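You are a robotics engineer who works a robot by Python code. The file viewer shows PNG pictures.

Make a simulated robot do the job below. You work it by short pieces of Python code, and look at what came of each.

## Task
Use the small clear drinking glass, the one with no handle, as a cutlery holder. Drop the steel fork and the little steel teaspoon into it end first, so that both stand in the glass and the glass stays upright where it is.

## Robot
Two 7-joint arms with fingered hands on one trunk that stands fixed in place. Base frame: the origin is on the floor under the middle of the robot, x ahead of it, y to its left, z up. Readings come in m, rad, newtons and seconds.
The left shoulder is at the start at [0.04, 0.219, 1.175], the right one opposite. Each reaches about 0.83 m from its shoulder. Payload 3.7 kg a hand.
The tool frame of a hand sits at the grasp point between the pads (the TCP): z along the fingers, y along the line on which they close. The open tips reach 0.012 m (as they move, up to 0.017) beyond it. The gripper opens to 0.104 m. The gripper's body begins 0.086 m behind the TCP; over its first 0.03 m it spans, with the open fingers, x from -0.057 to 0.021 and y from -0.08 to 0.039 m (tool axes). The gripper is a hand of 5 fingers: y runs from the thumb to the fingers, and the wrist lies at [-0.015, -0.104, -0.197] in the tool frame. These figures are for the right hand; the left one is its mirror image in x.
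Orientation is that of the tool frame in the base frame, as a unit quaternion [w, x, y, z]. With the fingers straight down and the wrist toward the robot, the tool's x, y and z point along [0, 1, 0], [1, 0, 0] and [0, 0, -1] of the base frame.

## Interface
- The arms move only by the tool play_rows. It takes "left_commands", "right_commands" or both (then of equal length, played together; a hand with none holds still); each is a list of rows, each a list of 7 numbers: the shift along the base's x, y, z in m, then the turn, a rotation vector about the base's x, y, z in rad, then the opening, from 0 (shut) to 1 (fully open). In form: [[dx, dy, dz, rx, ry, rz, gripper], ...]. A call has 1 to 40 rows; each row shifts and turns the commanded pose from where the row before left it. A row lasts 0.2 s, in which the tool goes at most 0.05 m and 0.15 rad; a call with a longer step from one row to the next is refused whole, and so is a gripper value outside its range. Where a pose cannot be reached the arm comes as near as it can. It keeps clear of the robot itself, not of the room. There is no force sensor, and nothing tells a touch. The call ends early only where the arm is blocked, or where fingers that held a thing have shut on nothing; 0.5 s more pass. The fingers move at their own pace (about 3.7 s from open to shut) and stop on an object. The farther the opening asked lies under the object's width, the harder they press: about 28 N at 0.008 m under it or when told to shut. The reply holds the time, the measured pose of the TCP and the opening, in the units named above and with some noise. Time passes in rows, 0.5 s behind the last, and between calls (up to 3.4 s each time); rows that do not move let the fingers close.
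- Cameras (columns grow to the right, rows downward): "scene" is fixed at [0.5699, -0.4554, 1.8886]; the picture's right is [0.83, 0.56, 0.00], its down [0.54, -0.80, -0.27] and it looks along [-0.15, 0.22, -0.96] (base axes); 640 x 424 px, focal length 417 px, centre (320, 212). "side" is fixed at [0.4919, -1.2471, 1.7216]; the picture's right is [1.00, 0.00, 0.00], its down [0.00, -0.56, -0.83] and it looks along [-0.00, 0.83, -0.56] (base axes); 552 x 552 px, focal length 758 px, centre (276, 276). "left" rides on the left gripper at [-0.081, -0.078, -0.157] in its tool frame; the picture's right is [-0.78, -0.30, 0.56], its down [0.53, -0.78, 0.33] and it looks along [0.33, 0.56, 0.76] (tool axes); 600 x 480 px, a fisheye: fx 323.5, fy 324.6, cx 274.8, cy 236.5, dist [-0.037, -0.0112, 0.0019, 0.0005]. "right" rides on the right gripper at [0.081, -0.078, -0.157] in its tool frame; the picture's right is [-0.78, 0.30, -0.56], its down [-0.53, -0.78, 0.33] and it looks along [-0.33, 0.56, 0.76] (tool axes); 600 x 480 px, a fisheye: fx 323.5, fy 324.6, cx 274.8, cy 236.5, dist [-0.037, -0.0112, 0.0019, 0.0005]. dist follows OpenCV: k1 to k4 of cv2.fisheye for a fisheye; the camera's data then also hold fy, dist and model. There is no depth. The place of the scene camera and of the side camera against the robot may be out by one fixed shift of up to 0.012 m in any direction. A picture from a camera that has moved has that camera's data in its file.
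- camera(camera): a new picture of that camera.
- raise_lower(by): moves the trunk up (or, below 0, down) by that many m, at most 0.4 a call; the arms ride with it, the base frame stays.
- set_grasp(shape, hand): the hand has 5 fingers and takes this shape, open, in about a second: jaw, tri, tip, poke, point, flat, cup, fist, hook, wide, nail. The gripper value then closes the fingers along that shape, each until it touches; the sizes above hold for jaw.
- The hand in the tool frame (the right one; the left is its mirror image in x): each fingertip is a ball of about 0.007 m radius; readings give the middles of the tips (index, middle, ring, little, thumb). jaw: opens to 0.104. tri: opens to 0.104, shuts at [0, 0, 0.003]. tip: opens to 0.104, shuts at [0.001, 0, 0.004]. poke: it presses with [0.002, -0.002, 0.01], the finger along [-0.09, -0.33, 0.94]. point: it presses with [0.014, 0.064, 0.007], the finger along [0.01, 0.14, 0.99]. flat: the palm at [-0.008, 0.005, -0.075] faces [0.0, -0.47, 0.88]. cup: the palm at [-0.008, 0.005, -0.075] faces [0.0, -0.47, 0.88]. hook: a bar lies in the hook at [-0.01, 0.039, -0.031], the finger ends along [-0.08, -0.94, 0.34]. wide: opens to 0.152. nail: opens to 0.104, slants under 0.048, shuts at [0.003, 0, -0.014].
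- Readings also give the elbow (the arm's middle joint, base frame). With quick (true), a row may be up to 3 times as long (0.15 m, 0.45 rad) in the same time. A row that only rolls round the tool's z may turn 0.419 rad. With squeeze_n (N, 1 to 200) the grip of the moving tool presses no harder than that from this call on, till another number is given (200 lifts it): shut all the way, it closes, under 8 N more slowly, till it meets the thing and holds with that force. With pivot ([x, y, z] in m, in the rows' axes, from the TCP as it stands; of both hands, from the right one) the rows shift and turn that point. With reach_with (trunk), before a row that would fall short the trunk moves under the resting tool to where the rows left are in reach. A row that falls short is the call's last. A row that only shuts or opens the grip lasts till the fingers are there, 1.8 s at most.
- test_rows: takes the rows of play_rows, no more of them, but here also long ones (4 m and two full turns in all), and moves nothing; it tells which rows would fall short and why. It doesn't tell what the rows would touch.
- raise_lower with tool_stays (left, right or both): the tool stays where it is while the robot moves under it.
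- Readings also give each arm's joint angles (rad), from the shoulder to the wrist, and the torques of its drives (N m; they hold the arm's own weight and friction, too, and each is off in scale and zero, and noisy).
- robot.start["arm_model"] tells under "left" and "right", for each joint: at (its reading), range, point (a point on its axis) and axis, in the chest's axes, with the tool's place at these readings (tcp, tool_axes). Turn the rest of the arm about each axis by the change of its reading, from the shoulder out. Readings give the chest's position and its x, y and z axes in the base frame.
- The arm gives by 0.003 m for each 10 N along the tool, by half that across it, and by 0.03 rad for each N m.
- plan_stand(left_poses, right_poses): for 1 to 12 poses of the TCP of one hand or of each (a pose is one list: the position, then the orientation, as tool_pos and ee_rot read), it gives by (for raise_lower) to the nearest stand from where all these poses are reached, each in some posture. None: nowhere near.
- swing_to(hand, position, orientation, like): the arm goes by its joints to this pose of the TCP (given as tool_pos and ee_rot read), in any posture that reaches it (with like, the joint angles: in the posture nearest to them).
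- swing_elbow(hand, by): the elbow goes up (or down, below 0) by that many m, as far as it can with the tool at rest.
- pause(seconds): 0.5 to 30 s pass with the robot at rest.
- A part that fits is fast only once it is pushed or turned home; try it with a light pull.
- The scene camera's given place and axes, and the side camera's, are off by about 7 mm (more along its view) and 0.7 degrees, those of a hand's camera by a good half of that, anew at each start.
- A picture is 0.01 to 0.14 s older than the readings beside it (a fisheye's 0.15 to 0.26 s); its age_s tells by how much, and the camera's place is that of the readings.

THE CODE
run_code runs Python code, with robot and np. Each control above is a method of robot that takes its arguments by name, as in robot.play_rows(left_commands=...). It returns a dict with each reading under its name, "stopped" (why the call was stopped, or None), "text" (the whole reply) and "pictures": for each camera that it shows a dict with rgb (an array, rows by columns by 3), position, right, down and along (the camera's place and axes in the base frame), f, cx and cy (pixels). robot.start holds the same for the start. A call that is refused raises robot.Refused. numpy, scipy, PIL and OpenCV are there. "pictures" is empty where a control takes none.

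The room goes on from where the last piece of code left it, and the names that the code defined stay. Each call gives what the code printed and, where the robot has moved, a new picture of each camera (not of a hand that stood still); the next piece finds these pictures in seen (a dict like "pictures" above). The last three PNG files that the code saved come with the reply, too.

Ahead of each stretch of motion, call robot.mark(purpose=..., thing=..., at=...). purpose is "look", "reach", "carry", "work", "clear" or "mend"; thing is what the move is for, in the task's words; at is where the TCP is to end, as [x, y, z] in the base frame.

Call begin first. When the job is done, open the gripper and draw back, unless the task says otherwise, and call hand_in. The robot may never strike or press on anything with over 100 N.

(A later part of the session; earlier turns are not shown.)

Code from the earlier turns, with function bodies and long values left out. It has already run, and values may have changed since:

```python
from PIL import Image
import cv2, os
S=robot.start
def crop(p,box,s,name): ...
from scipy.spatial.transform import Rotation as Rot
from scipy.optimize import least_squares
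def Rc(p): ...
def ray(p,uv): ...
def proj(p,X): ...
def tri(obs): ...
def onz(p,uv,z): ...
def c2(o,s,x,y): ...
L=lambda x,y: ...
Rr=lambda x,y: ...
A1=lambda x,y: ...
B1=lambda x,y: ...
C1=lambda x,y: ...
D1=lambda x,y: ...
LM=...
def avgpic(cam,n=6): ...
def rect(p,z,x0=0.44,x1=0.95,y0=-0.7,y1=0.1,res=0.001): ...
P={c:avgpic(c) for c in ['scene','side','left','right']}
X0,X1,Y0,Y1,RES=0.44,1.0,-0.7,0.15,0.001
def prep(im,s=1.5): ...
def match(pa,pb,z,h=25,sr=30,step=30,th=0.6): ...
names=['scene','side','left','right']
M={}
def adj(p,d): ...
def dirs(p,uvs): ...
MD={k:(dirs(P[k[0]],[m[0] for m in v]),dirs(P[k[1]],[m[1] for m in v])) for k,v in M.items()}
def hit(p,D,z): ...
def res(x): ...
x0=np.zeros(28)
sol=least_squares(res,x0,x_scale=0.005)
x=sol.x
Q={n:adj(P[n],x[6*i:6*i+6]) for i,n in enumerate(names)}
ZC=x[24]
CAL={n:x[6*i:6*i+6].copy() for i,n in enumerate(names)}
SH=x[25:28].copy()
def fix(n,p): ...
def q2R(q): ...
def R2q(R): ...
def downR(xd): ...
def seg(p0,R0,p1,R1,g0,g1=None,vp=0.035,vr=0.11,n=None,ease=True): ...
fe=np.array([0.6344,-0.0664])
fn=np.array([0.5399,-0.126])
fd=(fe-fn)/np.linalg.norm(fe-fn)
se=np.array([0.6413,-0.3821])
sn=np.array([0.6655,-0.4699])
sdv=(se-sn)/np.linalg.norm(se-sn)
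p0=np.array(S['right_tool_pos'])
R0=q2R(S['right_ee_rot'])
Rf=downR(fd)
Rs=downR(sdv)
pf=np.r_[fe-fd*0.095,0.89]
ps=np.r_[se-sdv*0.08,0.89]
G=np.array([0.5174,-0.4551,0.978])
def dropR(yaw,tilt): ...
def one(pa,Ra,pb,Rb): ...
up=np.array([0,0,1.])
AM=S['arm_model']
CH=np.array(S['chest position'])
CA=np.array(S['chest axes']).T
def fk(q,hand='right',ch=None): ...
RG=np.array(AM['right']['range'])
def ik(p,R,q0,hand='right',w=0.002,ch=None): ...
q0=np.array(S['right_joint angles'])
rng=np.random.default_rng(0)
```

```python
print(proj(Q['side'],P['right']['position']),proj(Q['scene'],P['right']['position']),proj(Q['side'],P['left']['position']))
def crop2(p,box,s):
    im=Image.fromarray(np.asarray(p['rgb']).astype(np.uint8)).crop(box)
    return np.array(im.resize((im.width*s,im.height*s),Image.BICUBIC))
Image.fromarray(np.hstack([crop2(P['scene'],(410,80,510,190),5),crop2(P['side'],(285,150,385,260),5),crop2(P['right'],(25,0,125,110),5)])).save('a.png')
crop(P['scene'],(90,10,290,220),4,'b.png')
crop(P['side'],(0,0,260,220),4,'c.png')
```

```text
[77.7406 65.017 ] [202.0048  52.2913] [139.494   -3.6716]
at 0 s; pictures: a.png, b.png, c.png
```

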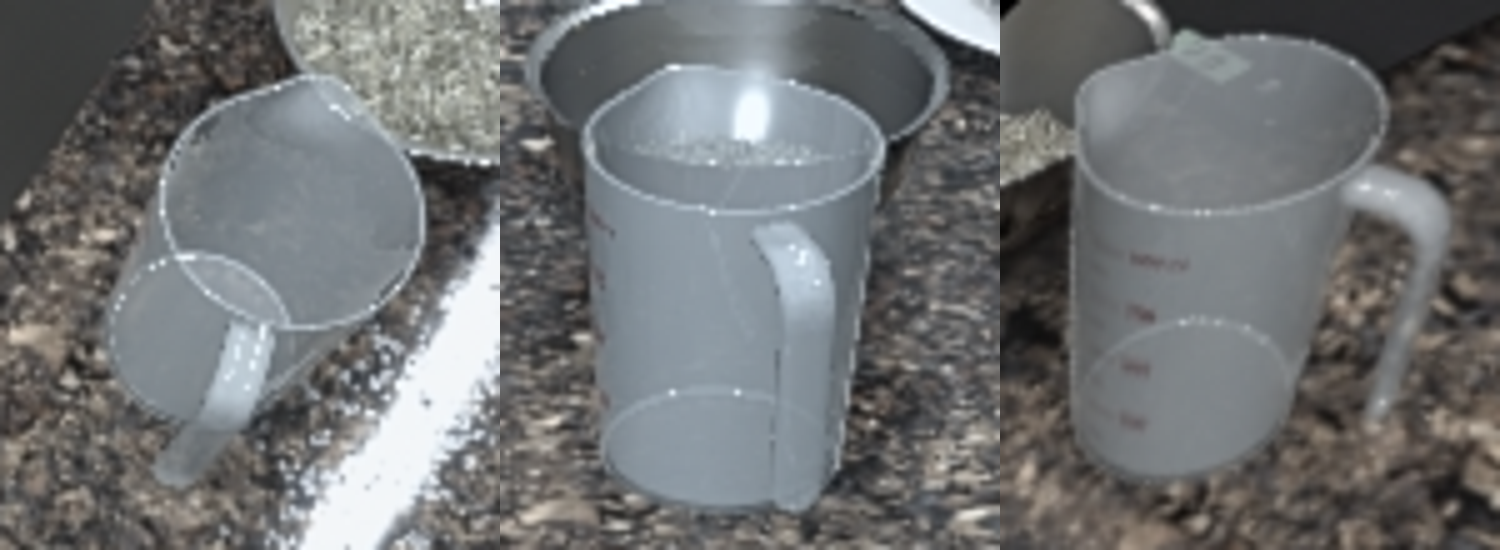

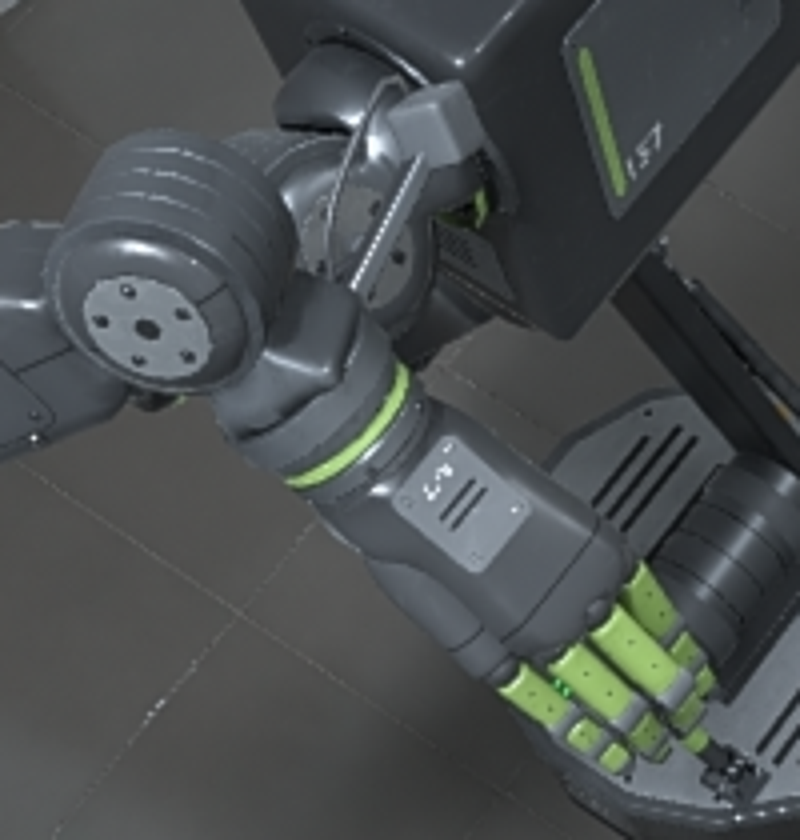

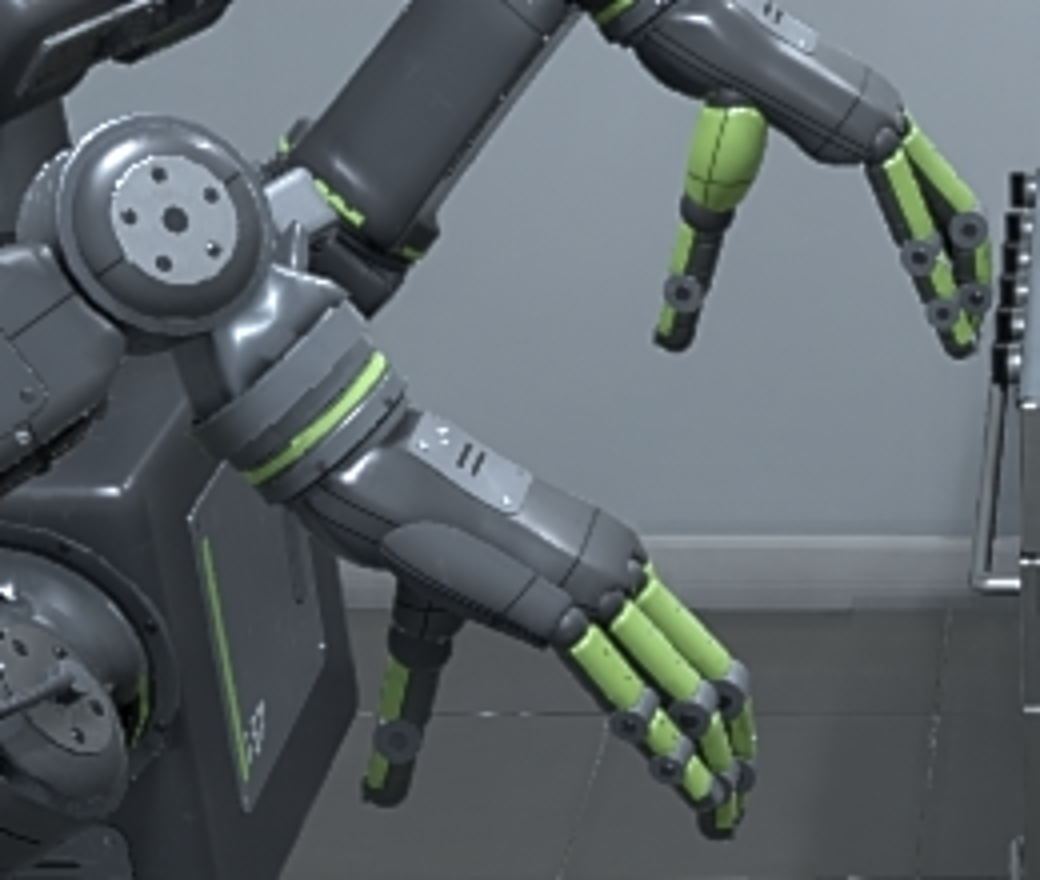

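```python
a_=lambda x,y:c2((410,80),5,x,y); b_=lambda x,y:c2((285,150),5,x-500,y); c_=lambda x,y:c2((25,0),5,x-1000,y)
print('jug rim',tri([(Q['scene'],a_(293,208)),(Q['side'],b_(735,143)),(Q['right'],c_(1232,125))]))
print('handle top',tri([(Q['scene'],a_(228,408)),(Q['side'],b_(806,295)),(Q['right'],c_(1440,210))]))
print('handle low',tri([(Q['scene'],a_(172,478)),(Q['side'],b_(795,503)),(Q['right'],c_(1372,420))]))
print('cam at grasp',pf+Rf.apply([0.081,-0.078,-0.157]),'wrist',pf+Rf.apply([-0.015,-0.104,-0.197]))
for nm,like in [('A',[1.65,0.24,-1.99,1.42,1.19,-1.57,2.25]),('A2',[1.4,0.3,-1.6,1.42,0.85,-1.8,2.1]),('B',[1.65,0.24,-1.99,1.42,-1.95,1.57,-0.89])]:
    qa,e=ik(pf+up*0.10,Rf,np.array(like)); print(nm,qa,e)
    for t in np.linspace(0,1,11):
        a,b,pts,_=fk(q0+(qa-q0)*t); print(round(t,1),a,'elbow',pts[3],'wrist',pts[5],'cam',a+b@[0.081,-0.078,-0.157])
```

```text
jug rim (array([0.5846, 0.1016, 1.0307]), [[-0.1, 0.3], [-0.2, 0.6], [-0.1, -0.9]])
handle top (array([0.6083, 0.0096, 1.0179]), [[0.4, -0.4], [0.5, -1.4], [0.0, 2.0]])
handle low (array([0.6081, 0.0145, 0.9167]), [[-0.3, -0.2], [-0.3, 1.1], [0.3, -1.3]])
cam at grasp [ 0.5809 -0.0079  1.047 ] wrist [ 0.4859 -0.0371  1.087 ]
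A [ 1.8229  0.2725 -1.9017  1.4612  1.3052 -1.7013  2.1515] 3.09207334415137e-06
0.0 [ 0.2877 -0.3125  1.2163] elbow [-0.0156 -0.5081  1.2951] wrist [ 0.1832 -0.3276  1.4136] cam [ 0.2097 -0.2316  1.3733]
0.1 [ 0.3196 -0.2336  1.2568] elbow [ 0.0066 -0.5269  1.2459] wrist [ 0.2137 -0.378   1.391 ] cam [ 0.2594 -0.2897  1.4316]
0.2 [ 0.3585 -0.211   1.3416] elbow [ 0.0407 -0.5355  1.2022] wrist [ 0.2548 -0.4086  1.3578] cam [ 0.3277 -0.3793  1.4311]
0.3 [ 0.423  -0.2434  1.4034] elbow [ 0.0843 -0.5334  1.1677] wrist [ 0.3044 -0.4143  1.321 ] cam [ 0.4045 -0.4299  1.3567]
0.4 [ 0.5131 -0.2802  1.3999] elbow [ 0.1338 -0.5208  1.1448] wrist [ 0.357  -0.3939  1.287 ] cam [ 0.46   -0.3983  1.2566]
0.5 [ 0.6024 -0.2743  1.3345] elbow [ 0.1852 -0.4986  1.1351] wrist [ 0.4059 -0.3502  1.2593] cam [ 0.4769 -0.3067  1.1914]
0.6 [ 0.6579 -0.2208  1.2376] elbow [ 0.2343 -0.4676  1.1386] wrist [ 0.4449 -0.2893  1.2385] cam [ 0.4744 -0.2042  1.1799]
0.7 [ 0.6664 -0.1507  1.1389] elbow [ 0.2773 -0.4292  1.1541] wrist [ 0.4707 -0.2194  1.2229] cam [ 0.4848 -0.1167  1.1951]
0.8 [ 0.6389 -0.1002  1.0567] elbow [ 0.3111 -0.3851  1.1795] wrist [ 0.4834 -0.1495  1.2099] cam [ 0.5172 -0.0483  1.1974]
0.9 [ 0.5963 -0.0894  1.0028] elbow [ 0.3332 -0.3368  1.2117] wrist [ 0.4866 -0.0869  1.1977] cam [ 0.5555 -0.0083  1.1732]
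1.0 [ 0.554  -0.1171  0.99  ] elbow [ 0.3426 -0.2859  1.2474] wrist [ 0.4856 -0.0367  1.1873] cam [ 0.5809 -0.0079  1.147 ]
A2 [ 1.5536  0.3078 -1.51    1.4613  0.9782 -1.9571  2.0309] 3.5160340660976214e-06
0.0 [ 0.2877 -0.3125  1.2163] elbow [-0.0156 -0.5081  1.2951] wrist [ 0.1832 -0.3276  1.4136] cam [ 0.2097 -0.2316  1.3733]
0.1 [ 0.3257 -0.2341  1.2631] elbow [ 0.0072 -0.5265  1.2482] wrist [ 0.212  -0.3753  1.3943] cam [ 0.2558 -0.2862  1.4354]
0.2 [ 0.3649 -0.2156  1.3537] elbow [ 0.0396 -0.5352  1.205 ] wrist [ 0.2501 -0.4072  1.3646] cam [ 0.3162 -0.3789  1.4444]
0.3 [ 0.4237 -0.2603  1.4228] elbow [ 0.0797 -0.534   1.1683] wrist [ 0.2959 -0.4188  1.3299] cam [ 0.3877 -0.445   1.379 ]
0.4 [ 0.5069 -0.3219  1.4249] elbow [ 0.1251 -0.5229  1.1401] wrist [ 0.3459 -0.4076  1.2953] cam [ 0.4487 -0.4343  1.2791]
0.5 [ 0.5959 -0.3469  1.3594] elbow [ 0.1729 -0.5024  1.1219] wrist [ 0.3949 -0.3743  1.265 ] cam [ 0.4814 -0.3556  1.2041]
0.6 [ 0.6605 -0.3159  1.2574] elbow [ 0.2202 -0.4733  1.1142] wrist [ 0.4375 -0.322   1.2409] cam [ 0.4946 -0.2539  1.1805]
0.7 [ 0.6815 -0.2477  1.153 ] elbow [ 0.2638 -0.4367  1.1168] wrist [ 0.4691 -0.2558  1.223 ] cam [ 0.5116 -0.1632  1.189 ]
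0.8 [ 0.6599 -0.1767  1.0674] elbow [ 0.3011 -0.3939  1.1286] wrist [ 0.4873 -0.182   1.2096] cam [ 0.5414 -0.0906  1.1932]
0.9 [ 0.6113 -0.13    1.0105] elbow [ 0.3299 -0.3464  1.1477] wrist [ 0.492  -0.1071  1.1984] cam [ 0.5701 -0.0372  1.1747]
1.0 [ 0.554  -0.1171  0.99  ] elbow [ 0.3486 -0.2958  1.1721] wrist [ 0.4856 -0.0367  1.1873] cam [ 0.5809 -0.0079  1.147 ]
B [ 1.8232  0.2725 -1.9023  1.4616 -1.8362  1.7009 -0.9898] 2.956739230551598e-06
0.0 [ 0.2877 -0.3125  1.2163] elbow [-0.0156 -0.5081  1.2951] wrist [ 0.1832 -0.3276  1.4136] cam [ 0.2097 -0.2316  1.3733]
0.1 [ 0.3151 -0.3289  1.1977] elbow [ 0.0066 -0.5269  1.2459] wrist [ 0.2137 -0.378   1.391 ] cam [ 0.2542 -0.2799  1.3743]
0.2 [ 0.3474 -0.3305  1.1697] elbow [ 0.0407 -0.5355  1.2022] wrist [ 0.2548 -0.4086  1.3578] cam [ 0.3062 -0.3142  1.3577]
0.3 [ 0.3824 -0.3145  1.1366] elbow [ 0.0843 -0.5334  1.1677] wrist [ 0.3044 -0.4143  1.3211] cam [ 0.3641 -0.3253  1.3286]
0.4 [ 0.416  -0.2822  1.1023] elbow [ 0.1338 -0.5208  1.1448] wrist [ 0.357  -0.3939  1.287 ] cam [ 0.4227 -0.3091  1.2934]
0.5 [ 0.4444 -0.2389  1.0691] elbow [ 0.1852 -0.4986  1.1351] wrist [ 0.4059 -0.3502  1.2593] cam [ 0.4752 -0.2681  1.2574]
0.6 [ 0.4662 -0.1925  1.0379] elbow [ 0.2343 -0.4676  1.1386] wrist [ 0.4449 -0.2892  1.2386] cam [ 0.5162 -0.2103  1.2236]
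0.7 [ 0.483  -0.1521  1.01  ] elbow [ 0.2774 -0.4292  1.1541] wrist [ 0.4707 -0.2194  1.223 ] cam [ 0.5438 -0.1466  1.1932]
0.8 [ 0.4998 -0.1247  0.9881] elbow [ 0.3111 -0.3851  1.1795] wrist [ 0.4834 -0.1495  1.2099] cam [ 0.5605 -0.0877  1.1677]
0.9 [ 0.5224 -0.1137  0.9785] elbow [ 0.3332 -0.3367  1.2117] wrist [ 0.4866 -0.0869  1.1977] cam [ 0.5714 -0.0408  1.1505]
1.0 [ 0.554  -0.1171  0.99  ] elbow [ 0.3426 -0.2859  1.2474] wrist [ 0.4857 -0.0368  1.1873] cam [ 0.5809 -0.0079  1.147 ]
at 0 s; pictures: none, as the robot has not moved
```

```python
Rf8=Rf*Rot.from_rotvec([0,np.radians(8),0])
print(Rf8.as_matrix(),'cam',pf+Rf8.apply([0.081,-0.078,-0.157]))
pre=pf+up*0.085
qa,e=ik(pre,Rf8,np.array([1.75,0.24,-1.95,1.42,1.25,-1.65,2.2])); print(qa,e)
for t in np.linspace(0,1,11):
    a,b,pts,_=fk(q0+(qa-q0)*t); print(round(t,1),a,'elbow',pts[3],'wrist',pts[5],'cam',a+b@[0.081,-0.078,-0.157])
# continuity check
q=qa; Rg=dropR(95,65)
W=[(pre,Rf8),(pf,Rf8),(pre,Rf8),(G+up*.13,Rg),(G+up*.02,Rg),(G+up*.1+[0,.08,0],Rg),(ps+up*.08,Rs),(ps,Rs)]
for i in range(len(W)-1):
    for t in np.linspace(0,1,6)[1:]:
        q,e=ik(W[i][0]+(W[i+1][0]-W[i][0])*t,Rot.from_rotvec((W[i+1][1]*W[i][1].inv()).as_rotvec()*t)*W[i][1],q)
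    print(i,q,e)
robot.mark(purpose='reach',thing='steel fork',at=[float(v) for v in pf])
r=robot.set_grasp(shape='nail',hand='right'); print(r['text'])
```

```text
[[ 0.8376  0.5335  0.1177]
 [ 0.5283 -0.8458  0.0742]
 [ 0.1392  0.     -0.9903]] cam [ 0.5618 -0.02    1.0567]
[ 1.8046  0.3422 -1.9143  1.5984  1.205  -1.6183  2.3094] 7.4467634203947956e-06
0.0 [ 0.2877 -0.3125  1.2163] elbow [-0.0156 -0.5081  1.2951] wrist [ 0.1832 -0.3276  1.4136] cam [ 0.2097 -0.2316  1.3733]
0.1 [ 0.3177 -0.2333  1.251 ] elbow [ 0.0053 -0.5264  1.2476] wrist [ 0.2126 -0.3744  1.3892] cam [ 0.2598 -0.2858  1.4276]
0.2 [ 0.3543 -0.205   1.3291] elbow [ 0.0376 -0.5352  1.2052] wrist [ 0.2515 -0.4019  1.3556] cam [ 0.3267 -0.3701  1.4254]
0.3 [ 0.4142 -0.2282  1.3888] elbow [ 0.0789 -0.5341  1.1712] wrist [ 0.2977 -0.406   1.3191] cam [ 0.3995 -0.4171  1.3516]
0.4 [ 0.4974 -0.2579  1.3893] elbow [ 0.1262 -0.5234  1.1481] wrist [ 0.3463 -0.3858  1.2851] cam [ 0.4487 -0.3855  1.2527]
0.5 [ 0.5804 -0.2511  1.3316] elbow [ 0.1757 -0.5036  1.1372] wrist [ 0.3911 -0.3441  1.2568] cam [ 0.459  -0.2966  1.1884]
0.6 [ 0.6337 -0.2016  1.242 ] elbow [ 0.2237 -0.4756  1.1389] wrist [ 0.4268 -0.2865  1.2346] cam [ 0.4513 -0.1983  1.1784]
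0.7 [ 0.6452 -0.1365  1.1467] elbow [ 0.2666 -0.4405  1.1523] wrist [ 0.4501 -0.2207  1.2166] cam [ 0.4595 -0.1158  1.1955]
0.8 [ 0.6244 -0.0893  1.0621] elbow [ 0.3014 -0.3999  1.1754] wrist [ 0.4612 -0.155   1.2003] cam [ 0.493  -0.0524  1.1987]
0.9 [ 0.5894 -0.082   0.9996] elbow [ 0.3258 -0.355   1.2057] wrist [ 0.4636 -0.0968  1.184 ] cam [ 0.5341 -0.0166  1.1727]
1.0 [ 0.5541 -0.1171  0.975 ] elbow [ 0.3386 -0.3074  1.2403] wrist [ 0.4625 -0.0513  1.1683] cam [ 0.5618 -0.02    1.1417]
0 [ 1.6793  0.2976 -2.0287  1.5522  1.1105 -1.4946  2.4087] 8.495151208289081e-07
1 [ 1.8188  0.3372 -1.934   1.5985  1.219  -1.6039  2.3149] 7.837545360342027e-07
2 [ 2.3815  0.9427 -2.5156  1.9881  0.6474 -1.4303  0.6261] 1.4208955808822645e-05
3 [ 2.0675  0.921  -2.5147  1.9562  0.4318 -1.4439  0.8633] 9.366780397565209e-07
4 [ 2.1682  0.7719 -2.3364  2.0231  0.6817 -1.629   0.7812] 7.484013062864175e-07
5 [ 1.5892  0.7646 -1.6868  0.5682  2.0026 -0.9621 -0.5818] 8.9508048449129e-05
6 [ 1.4189  0.7049 -1.635   0.4536  2.0763 -0.8608 -0.7089] 7.808942677470694e-06
time: 0.9
left_tool_pos: [0.3589, -0.0374, 1.2768]
left_ee_rot: [-0.001, 0.708, 0.707, 0.001]
left_width: 0.1036
left_shape: jaw
left_fingertips: [[-0.0065, 0.0576, 0.0032], [0.0114, 0.0583, 0.0033], [0.0274, 0.0596, 0.0003], [0.0427, 0.0573, -0.0195], [-0.0006, -0.0593, 0.0016]]
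left_joint angles: [2.4, 0.209, -1.429, 1.672, 1.77, -1.73, 1.492]
left_joint torques: [10.24, 2.22, 5.67, -4.1, -0.63, 0.25, -0.03]
left_elbow: [0.2529, 0.2668, 1.4053]
right_tool_pos: [0.2883, -0.3147, 1.2139]
right_ee_rot: [-0.001, 0.707, 0.707, 0.002]
right_width: 0.103
right_shape: nail
right_fingertips: [[0.0002, 0.0587, 0.0029], [-0.0093, -0.0023, -0.0433], [-0.0253, -0.0071, -0.0527], [-0.0377, -0.008, -0.0555], [0.0005, -0.0591, 0.0023]]
right_joint angles: [0.588, 1.976, 0.257, 2.258, -1.14, 1.457, -2.414]
right_joint torques: [1.76, 8.06, 4.6, -3.57, -0.51, -0.56, 0.04]
right_elbow: [-0.0138, -0.509, 1.2934]
trunk travel left (down, up): [-0.412, 0.059]
chest position: [0.0008, -0.0016, 1.1755]
chest axes: [[1.0, 0.0, -0.0005], [0.0, 1.0, 0.0017], [0.0005, -0.0017, 1.0]]
at 1 s; pictures: scene, side
```

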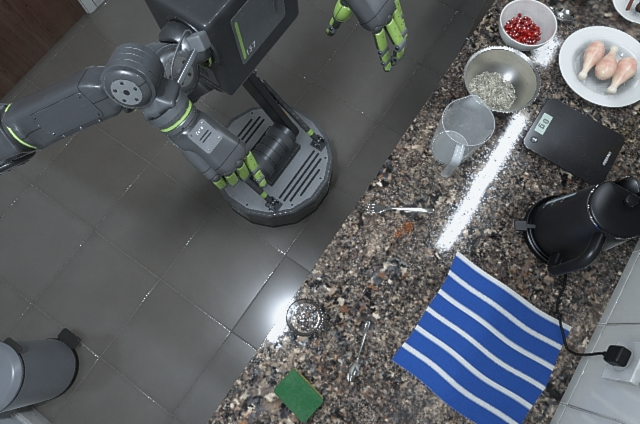

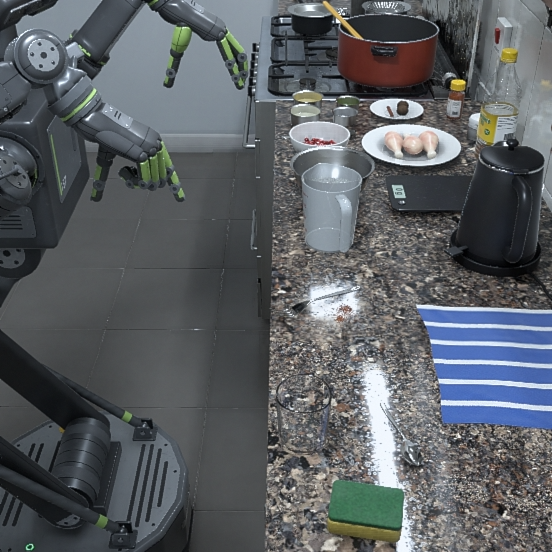

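```python
def show(r):
    print('stopped',r['stopped'],'t',r['time'])
    for k in ['right_tool_pos','right_ee_rot','right_width','right_fingertips','right_joint angles','right_joint torques','right_elbow','chest position']: print(k,r[k])
pre=pf+up*0.095
robot.mark(purpose='reach',thing='steel fork',at=[float(v) for v in pre])
r=robot.swing_to(hand='right',position=[float(v) for v in pre],orientation=[float(v) for v in R2q(Rf8)],like=[float(v) for v in qa]); show(r); print(r['text'][:300])
```

```text
stopped None t 8.0
right_tool_pos [0.5544, -0.1162, 0.9859]
right_ee_rot [-0.018, 0.958, 0.278, 0.067]
right_width 0.1039
right_fingertips [[0.0007, 0.0576, 0.0016], [-0.009, -0.0028, -0.0468], [-0.025, -0.0066, -0.0552], [-0.0362, -0.0079, -0.0619], [0.0001, -0.0601, 0.0023]]
right_joint angles [1.794, 0.354, -1.859, 1.609, 1.187, -1.669, 2.29]
right_joint torques [15.97, -0.44, 6.75, -0.58, -0.64, -0.39, 0.09]
right_elbow [0.3381, -0.3107, 1.238]
chest position [0.0028, -0.0014, 1.1741]
time: 8.0
left_tool_pos: [0.3587, -0.0351, 1.2764]
left_ee_rot: [-0.002, 0.708, 0.707, 0.0]
left_width: 0.1036
left_shape: jaw
left_fingertips: [[-0.0065, 0.0576, 0.0032], [0.0114, 0.0583, 0.0033], [0.0274, 0.0596, 0.0003], [0.0427, 0.0573, -0.0195], [-0.0006, -0.0593, 0.0016]]
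left_joint angles: [2
at 8 s; pictures: scene, right, side
```

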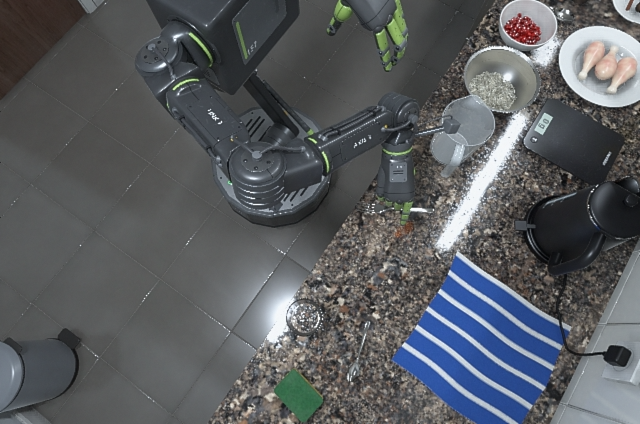

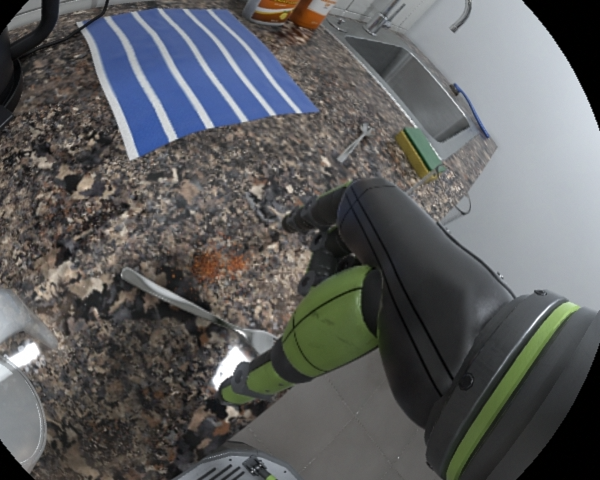

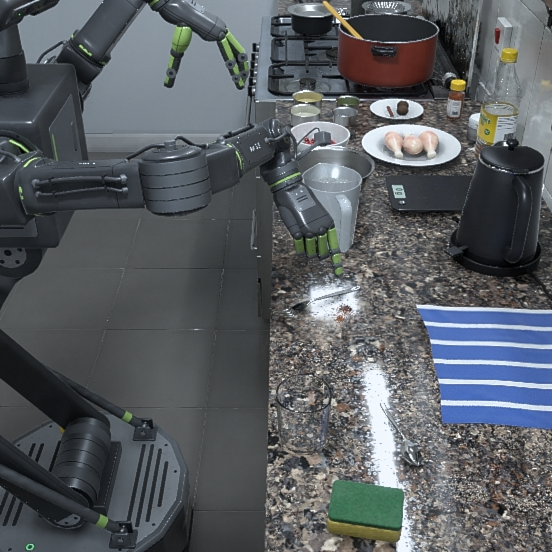

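```python
r1=r
P['r1']=avgpic('right'); P['side1']=avgpic('side',3); P['scene1']=avgpic('scene',3)
camof={'scene':'scene','side':'side','left':'left','right':'right','r1':'right','side1':'side','scene1':'scene'}
def addview(v,others,**k):
    for o in others:
        m=match(fix(camof[v],P[v]),fix(camof[o],P[o]),ZC,sr=12,**k)
        print(v,o,len(m))
        if m: MD[v,o]=(dirs(P[v],[a[0] for a in m]),dirs(P[o],[a[1] for a in m]))
addview('r1',['scene','side','left','right'])
KP=[]  # (view, uv, X known, sigma px)
def solve():
    global ZC,CAL,SH,Q
    hv=[v for v in P if camof[v]=='right']
    def build(x):
        Q={}
        for v in P:
            i=names.index(camof[v]); d=x[6*i:6*i+6].copy()
            if v in hv: j=hv.index(v); d=d+x[28+6*j:34+6*j]
            Q[v]=adj(P[v],d)
            if i<2: Q[v]['position']=Q[v]['position']+x[25:28]
        return Q
    def res(x):
        Q=build(x); z=x[24]; out=[]
        for (a,b),(Da,Db) in MD.items():
            e=(hit(Q[a],Da,z)-hit(Q[b],Db,z))[:,:2].ravel()/0.0007
            out.append(np.sign(e)*np.sqrt(np.log1p(e**2)))
        sig=np.array(([.004,.004,.006]+[.007]*3)*2+([.0025,.0025,.003]+[.004]*3)*2)
        out.append(x[:24]/sig); out.append(x[25:28]/0.005)
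        out.append(x[28:]/np.array(([.0006]*3+[.002]*3)*len(hv)))
        for v,uv,X,s in KP: out.append((proj(Q[v],X)-uv)/s)
        return np.concatenate(out)
    x0=np.zeros(28+6*len(hv));x0[24]=ZC;x0[:24]=np.concatenate([CAL[n] for n in names]);x0[25:28]=SH
    sol=least_squares(res,x0,x_scale=0.003); x=sol.x
    ZC=x[24]; CAL={n:x[6*i:6*i+6].copy() for i,n in enumerate(names)}; SH=x[25:28].copy(); Q=build(x)
    print(x[:24].reshape(4,6),x[24:28],x[28:].reshape(-1,6),'sd z',np.sqrt(np.diag(np.linalg.inv(sol.jac.T@sol.jac)))[24])
solve()
def tipsW(r): return np.array(r['right_tool_pos'])+q2R(r['right_ee_rot']).apply(np.array(r['right_fingertips']))
def over(p,box,s,pts=(),rad=None):
    im=crop2(p,box,s).copy()
    for X in pts:
        u,v=proj(p,X); c=(int((u+.5-box[0])*s),int((v+.5-box[1])*s))
        cv2.circle(im,c,2,(255,0,0),-1)
        if rad: cv2.circle(im,c,int(rad/np.linalg.norm(X-p['position'])*p['f']*s),(255,0,0),1)
    return im
def sv(im,n): Image.fromarray(im).save(n)
T=tipsW(r1)
sv(over(Q['r1'],(100,180,340,420),4,T[[0,4]],0.007),'a.png')
sv(np.hstack([over(Q['side1'],(290,220,370,300),8,T[[0,4]],0.007),over(Q['scene1'],(360,160,440,240),8,T[[0,4]],0.007)]),'b.png')
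```

```text
r1 scene 123
r1 side 102
r1 left 178
r1 right 135
[[-0.0012 -0.0034  0.0016 -0.0028 -0.0026  0.0053]
 [ 0.0004  0.0032  0.0004 -0.0053 -0.004  -0.0021]
 [-0.0003 -0.0018  0.0008 -0.0015  0.0006 -0.0033]
 [ 0.0033 -0.0026  0.0024 -0.0005  0.0012  0.0015]] [ 0.8869 -0.0039  0.0009 -0.004 ] [[-0.0001 -0.0003  0.     -0.0008  0.0018 -0.0001]
 [ 0.0003  0.0001  0.0001  0.0007 -0.0015  0.0005]] sd z 0.0022903156797253366
at 8 s; pictures: a.png, b.png
```

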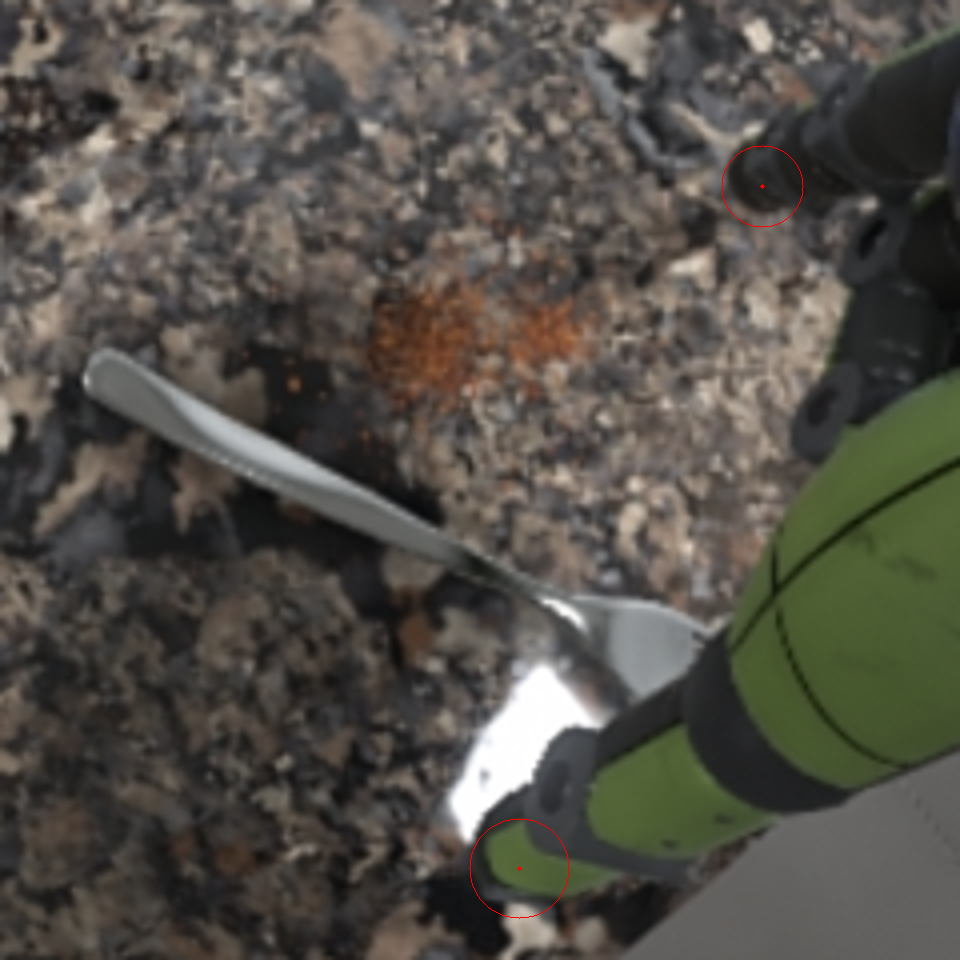

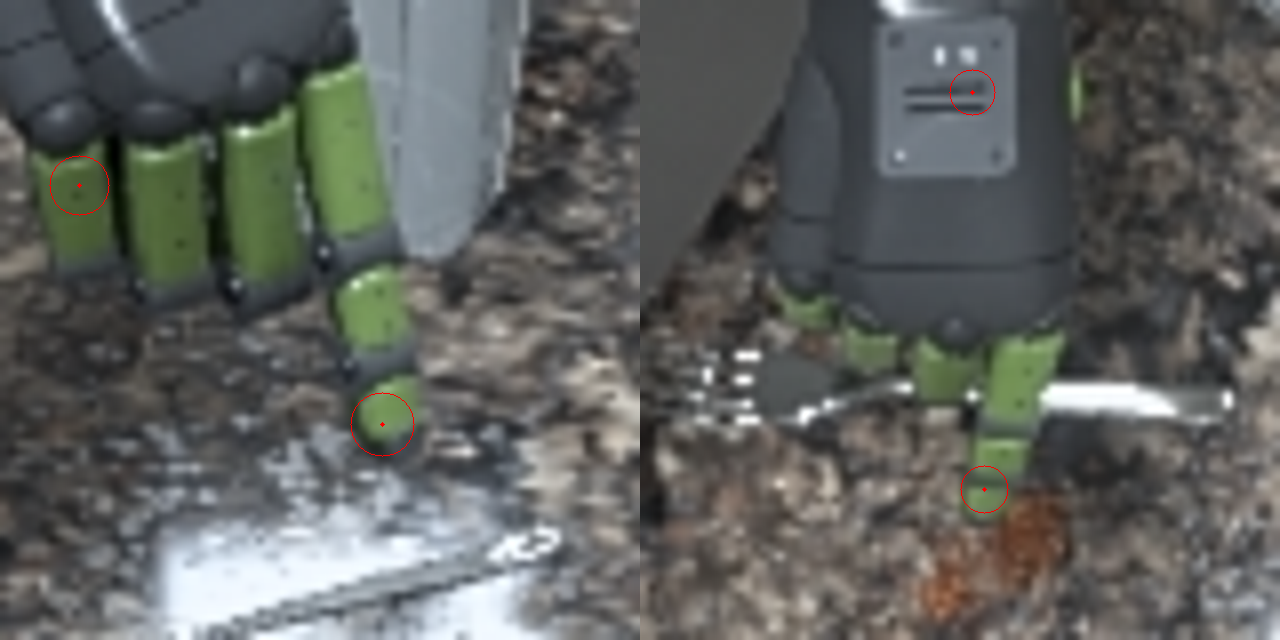

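View /workdir/runs/start0/a.png

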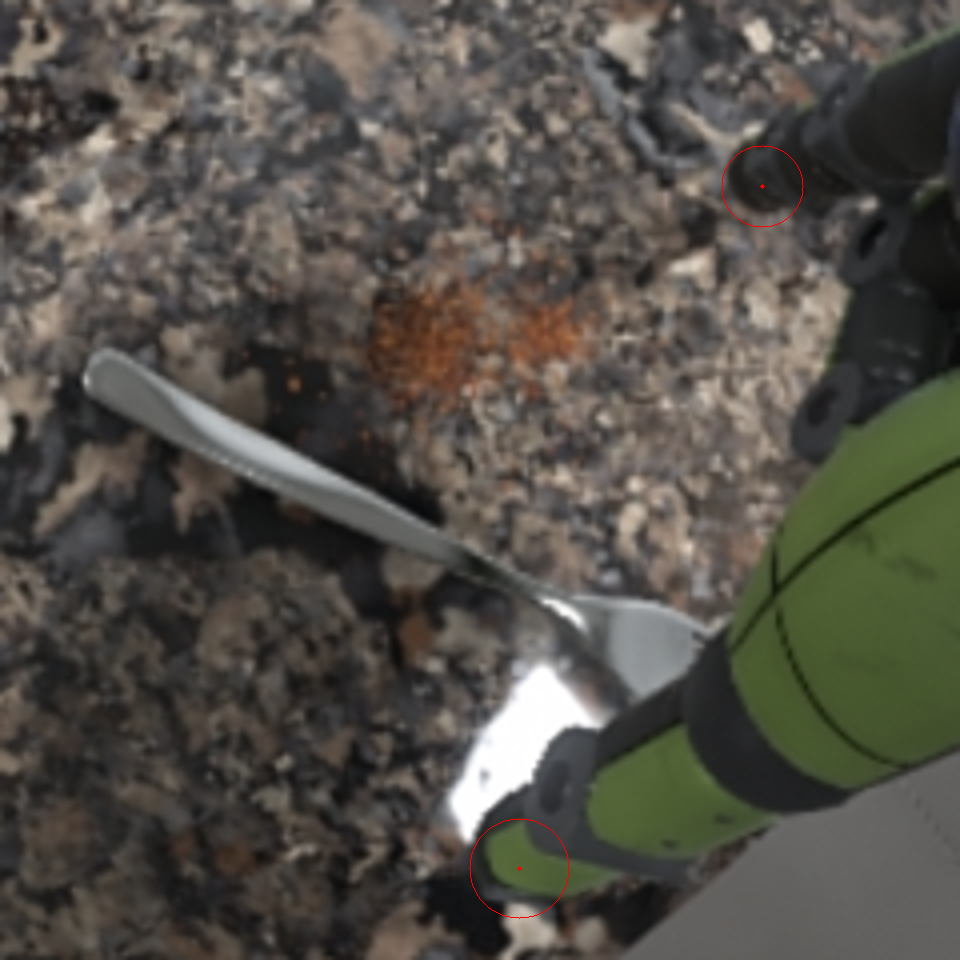

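View /workdir/runs/start0/b.png

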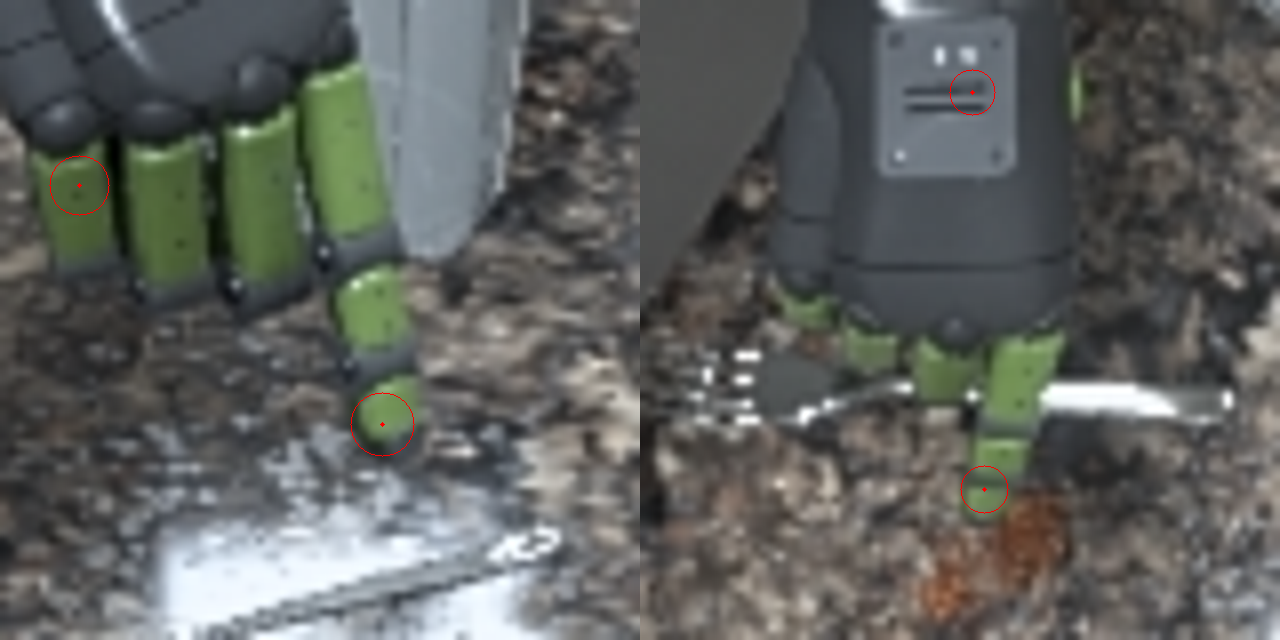

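```python
E1=lambda x,y:c2((100,180),4,x,y)
KP=[('r1',np.array(E1(764,176)),T[0],1.5),('r1',np.array(E1(512,859)),T[4],2.0),
    ('side1',np.array(c2((290,220),8,386,420)),T[0],0.8),('scene1',np.array(c2((360,160),8,984-640,494)),T[0],0.8)]
solve()
def curve(pa,la,pb,lb):
    lb=np.array(lb); out=[]
    for uv in la:
        best=None
        for z in np.arange(0.88,0.915,0.0002):
            X=onz(pa,uv,z); w=proj(pb,X)
            d=min(np.linalg.norm(w-(a+(b-a)*np.clip((w-a)@(b-a)/((b-a)@(b-a)),0,1))) for a,b in zip(lb[:-1],lb[1:]))
            if best is None or d<best[0]: best=(d,X)
        out.append(best[1])
    return np.array(out)
l1=[E1(*p) for p in [(88,366),(170,417),(250,456),(330,495),(400,528),(460,558),(520,585),(560,606),(600,630)]]
lsc=[C1(*p) for p in [(860,303),(700,298),(600,293),(500,289),(420,285),(350,285),(280,285)]]
lsd=[D1(*p) for p in [(860,167),(750,203),(650,232),(550,255),(450,285),(380,305),(330,325),(250,375)]]
for pb,lb in ((Q['scene'],lsc),(Q['side'],lsd)):
    c=curve(Q['r1'],l1,pb,lb); print(np.c_[c,np.linalg.norm(c[:,:2]-c[0,:2],axis=1),c[:,2]-ZC])
def strip(p,o,d,z,l0=-0.01,l1=0.19,w=0.025,res=0.0002):
    n=np.array([-d[1],d[0]]); s,t=np.meshgrid(np.arange(l0,l1,res),np.arange(w,-w,-res))
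    W=np.stack([o[0]+d[0]*s+n[0]*t,o[1]+d[1]*s+n[1]*t,np.full_like(s,z)],-1)
    uv=proj(p,W).astype(np.float32); im=cv2.remap(p['rgb'],uv[...,0],uv[...,1],cv2.INTER_CUBIC)
    for k in np.arange(0,l1,0.01): cv2.circle(im,(int((k-l0)/res),int(w/res)),3 if round(k*100)%5==0 else 1,(255,0,0),-1)
    return im
fe=c[0,:2]; fd=c[0,:2]-c[-2,:2]; fd/=np.linalg.norm(fd); print(fe,fd)
sv(np.vstack([strip(Q[v],fe,-fd,ZC+0.009) for v in ['r1','scene','side','right']]),'a.png')
```

```text
[[-0.0015 -0.0038  0.0016 -0.0027 -0.0029  0.004 ]
 [ 0.0009  0.0036  0.0001 -0.0052 -0.0051 -0.0028]
 [ 0.0003 -0.0009  0.0004 -0.0023  0.0002 -0.0043]
 [ 0.0032 -0.0014  0.0025  0.0001  0.0008  0.0005]] [ 0.8861 -0.0039  0.0007 -0.0042] [[-0.0003 -0.0003 -0.0001 -0.0006  0.0018 -0.0002]
 [ 0.0005  0.0002  0.0002  0.0006 -0.0016  0.0003]] sd z 0.0010076285252909633
[[ 0.6352 -0.0679  0.889   0.      0.0029]
 [ 0.6177 -0.0786  0.888   0.0205  0.0019]
 [ 0.602  -0.089   0.8902  0.0394  0.0041]
 [ 0.5865 -0.099   0.8924  0.0578  0.0063]
 [ 0.5731 -0.1078  0.8938  0.0738  0.0077]
 [ 0.5612 -0.1152  0.8942  0.0879  0.0081]
 [ 0.5496 -0.1227  0.8954  0.1017  0.0093]
 [ 0.541  -0.128   0.8944  0.1118  0.0083]
 [ 0.5315 -0.1335  0.892   0.1228  0.0059]]
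[[ 0.6358 -0.0682  0.887   0.      0.0009]
 [ 0.6178 -0.0787  0.8874  0.0208  0.0013]
 [ 0.6022 -0.0892  0.8894  0.0397  0.0033]
 [ 0.5865 -0.0991  0.892   0.0582  0.0059]
 [ 0.5731 -0.1077  0.894   0.0741  0.0079]
 [ 0.5612 -0.115   0.8948  0.0881  0.0087]
 [ 0.5496 -0.1224  0.8962  0.1018  0.0101]
 [ 0.5411 -0.1273  0.896   0.1116  0.0099]
 [ 0.5317 -0.1327  0.894   0.1224  0.0079]]
[ 0.6358 -0.0682] [0.8482 0.5298]
at 8 s; pictures: a.png
```

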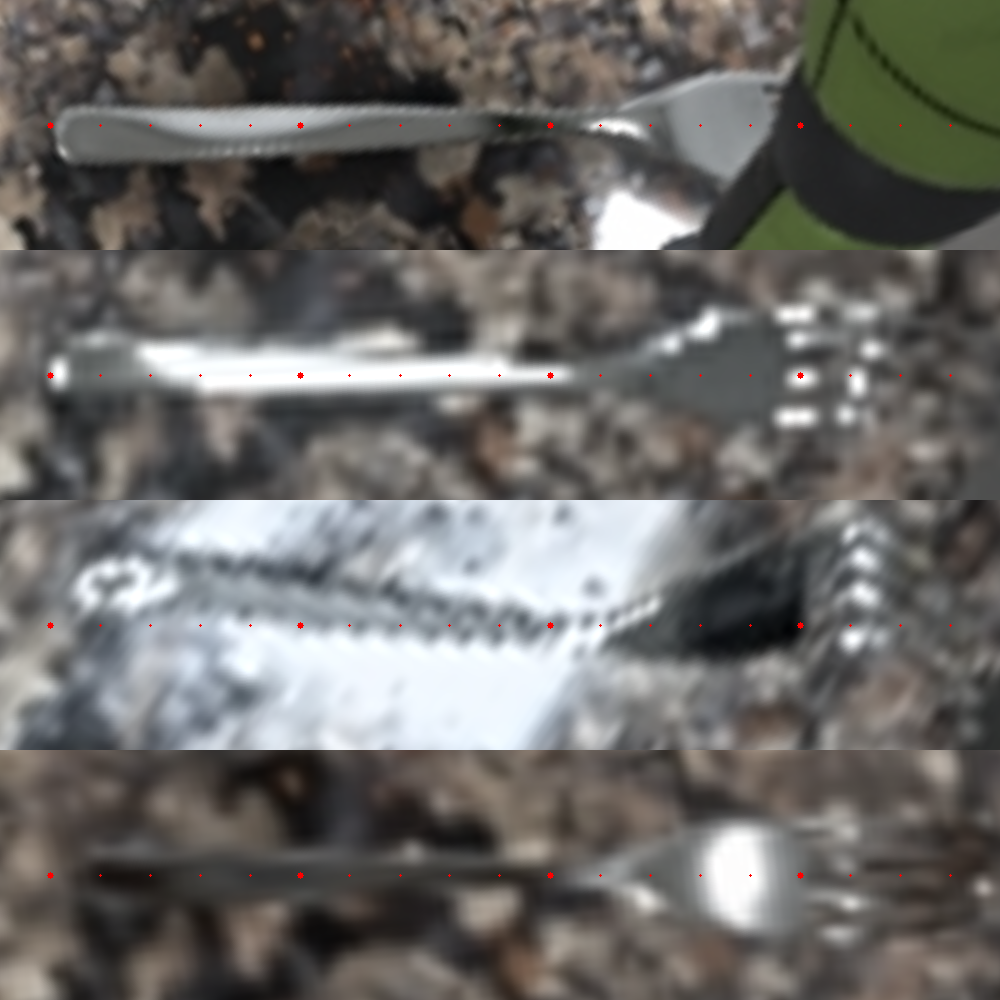

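```python
gp=np.r_[fe-fd*0.097,ZC+0.0085]; print(gp)
TM=np.array([0.003,0,-0.014])
def cur(r): return np.array(r['right_tool_pos']),q2R(r['right_ee_rot'])
def fl(v): return [float(a) for a in v]
tgt=gp+up*0.022-Rf8.apply(TM)
rows=seg(pre,Rf8,tgt,Rf8,0.9,0.17,n=15)
print(robot.test_rows(right_commands=rows)['text'])
robot.mark(purpose='reach',thing='steel fork',at=fl(gp-Rf8.apply(TM)))
r=robot.play_rows(right_commands=rows); show(r); print(tgt,R2q(Rf8)); cmd=(tgt,Rf8)
r2=r;P['r2']=avgpic('right',4);camof['r2']='right'
T=tipsW(r); print(T[[0,4]],T[[0,4]].mean(0))
sv(over(fix('right',P['r2']),(170,200,350,380),5,list(T[[0,4]])+[gp],0.007),'a.png')
sv(np.hstack([over(fix('side',avgpic('side',2)),(280,240,360,320),8,T[[0,4]],0.007),over(fix('scene',avgpic('scene',2)),(390,140,470,220),8,T[[0,4]],0.007)]),'b.png')
```

```text
[ 0.5535 -0.1196  0.8946]
every row is in reach
right fingertips at the last pose, as now bent (base frame): [[0.585, -0.169, 0.901], [0.538, -0.126, 0.948], [0.522, -0.132, 0.954], [0.51, -0.138, 0.959], [0.521, -0.069, 0.901]]
stopped None t 11.4
right_tool_pos [0.5527, -0.1204, 0.9014]
right_ee_rot [-0.018, 0.958, 0.278, 0.067]
right_width 0.0218
right_fingertips [[0.0035, 0.0171, -0.014], [-0.009, -0.0028, -0.0468], [-0.025, -0.0066, -0.0552], [-0.0359, -0.0084, -0.0621], [0.002, -0.018, -0.0151]]
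right_joint angles [1.655, 0.339, -1.939, 1.588, 1.068, -1.573, 2.377]
right_joint torques [16.27, 0.5, 6.44, -0.08, -0.63, -0.47, 0.06]
right_elbow [0.3475, -0.3074, 1.1956]
chest position [0.0029, -0.0014, 1.1737]
[ 0.5527 -0.1201  0.9024] [np.float64(-0.019367377720265044), np.float64(0.9583442204381105), np.float64(0.27696640504518866), np.float64(0.06701395607972585)]
[[ 0.5631 -0.134   0.9158]
 [ 0.543  -0.1052  0.9166]] [ 0.553  -0.1196  0.9162]
at 11 s; pictures: scene, right, side, a.png, b.png
```

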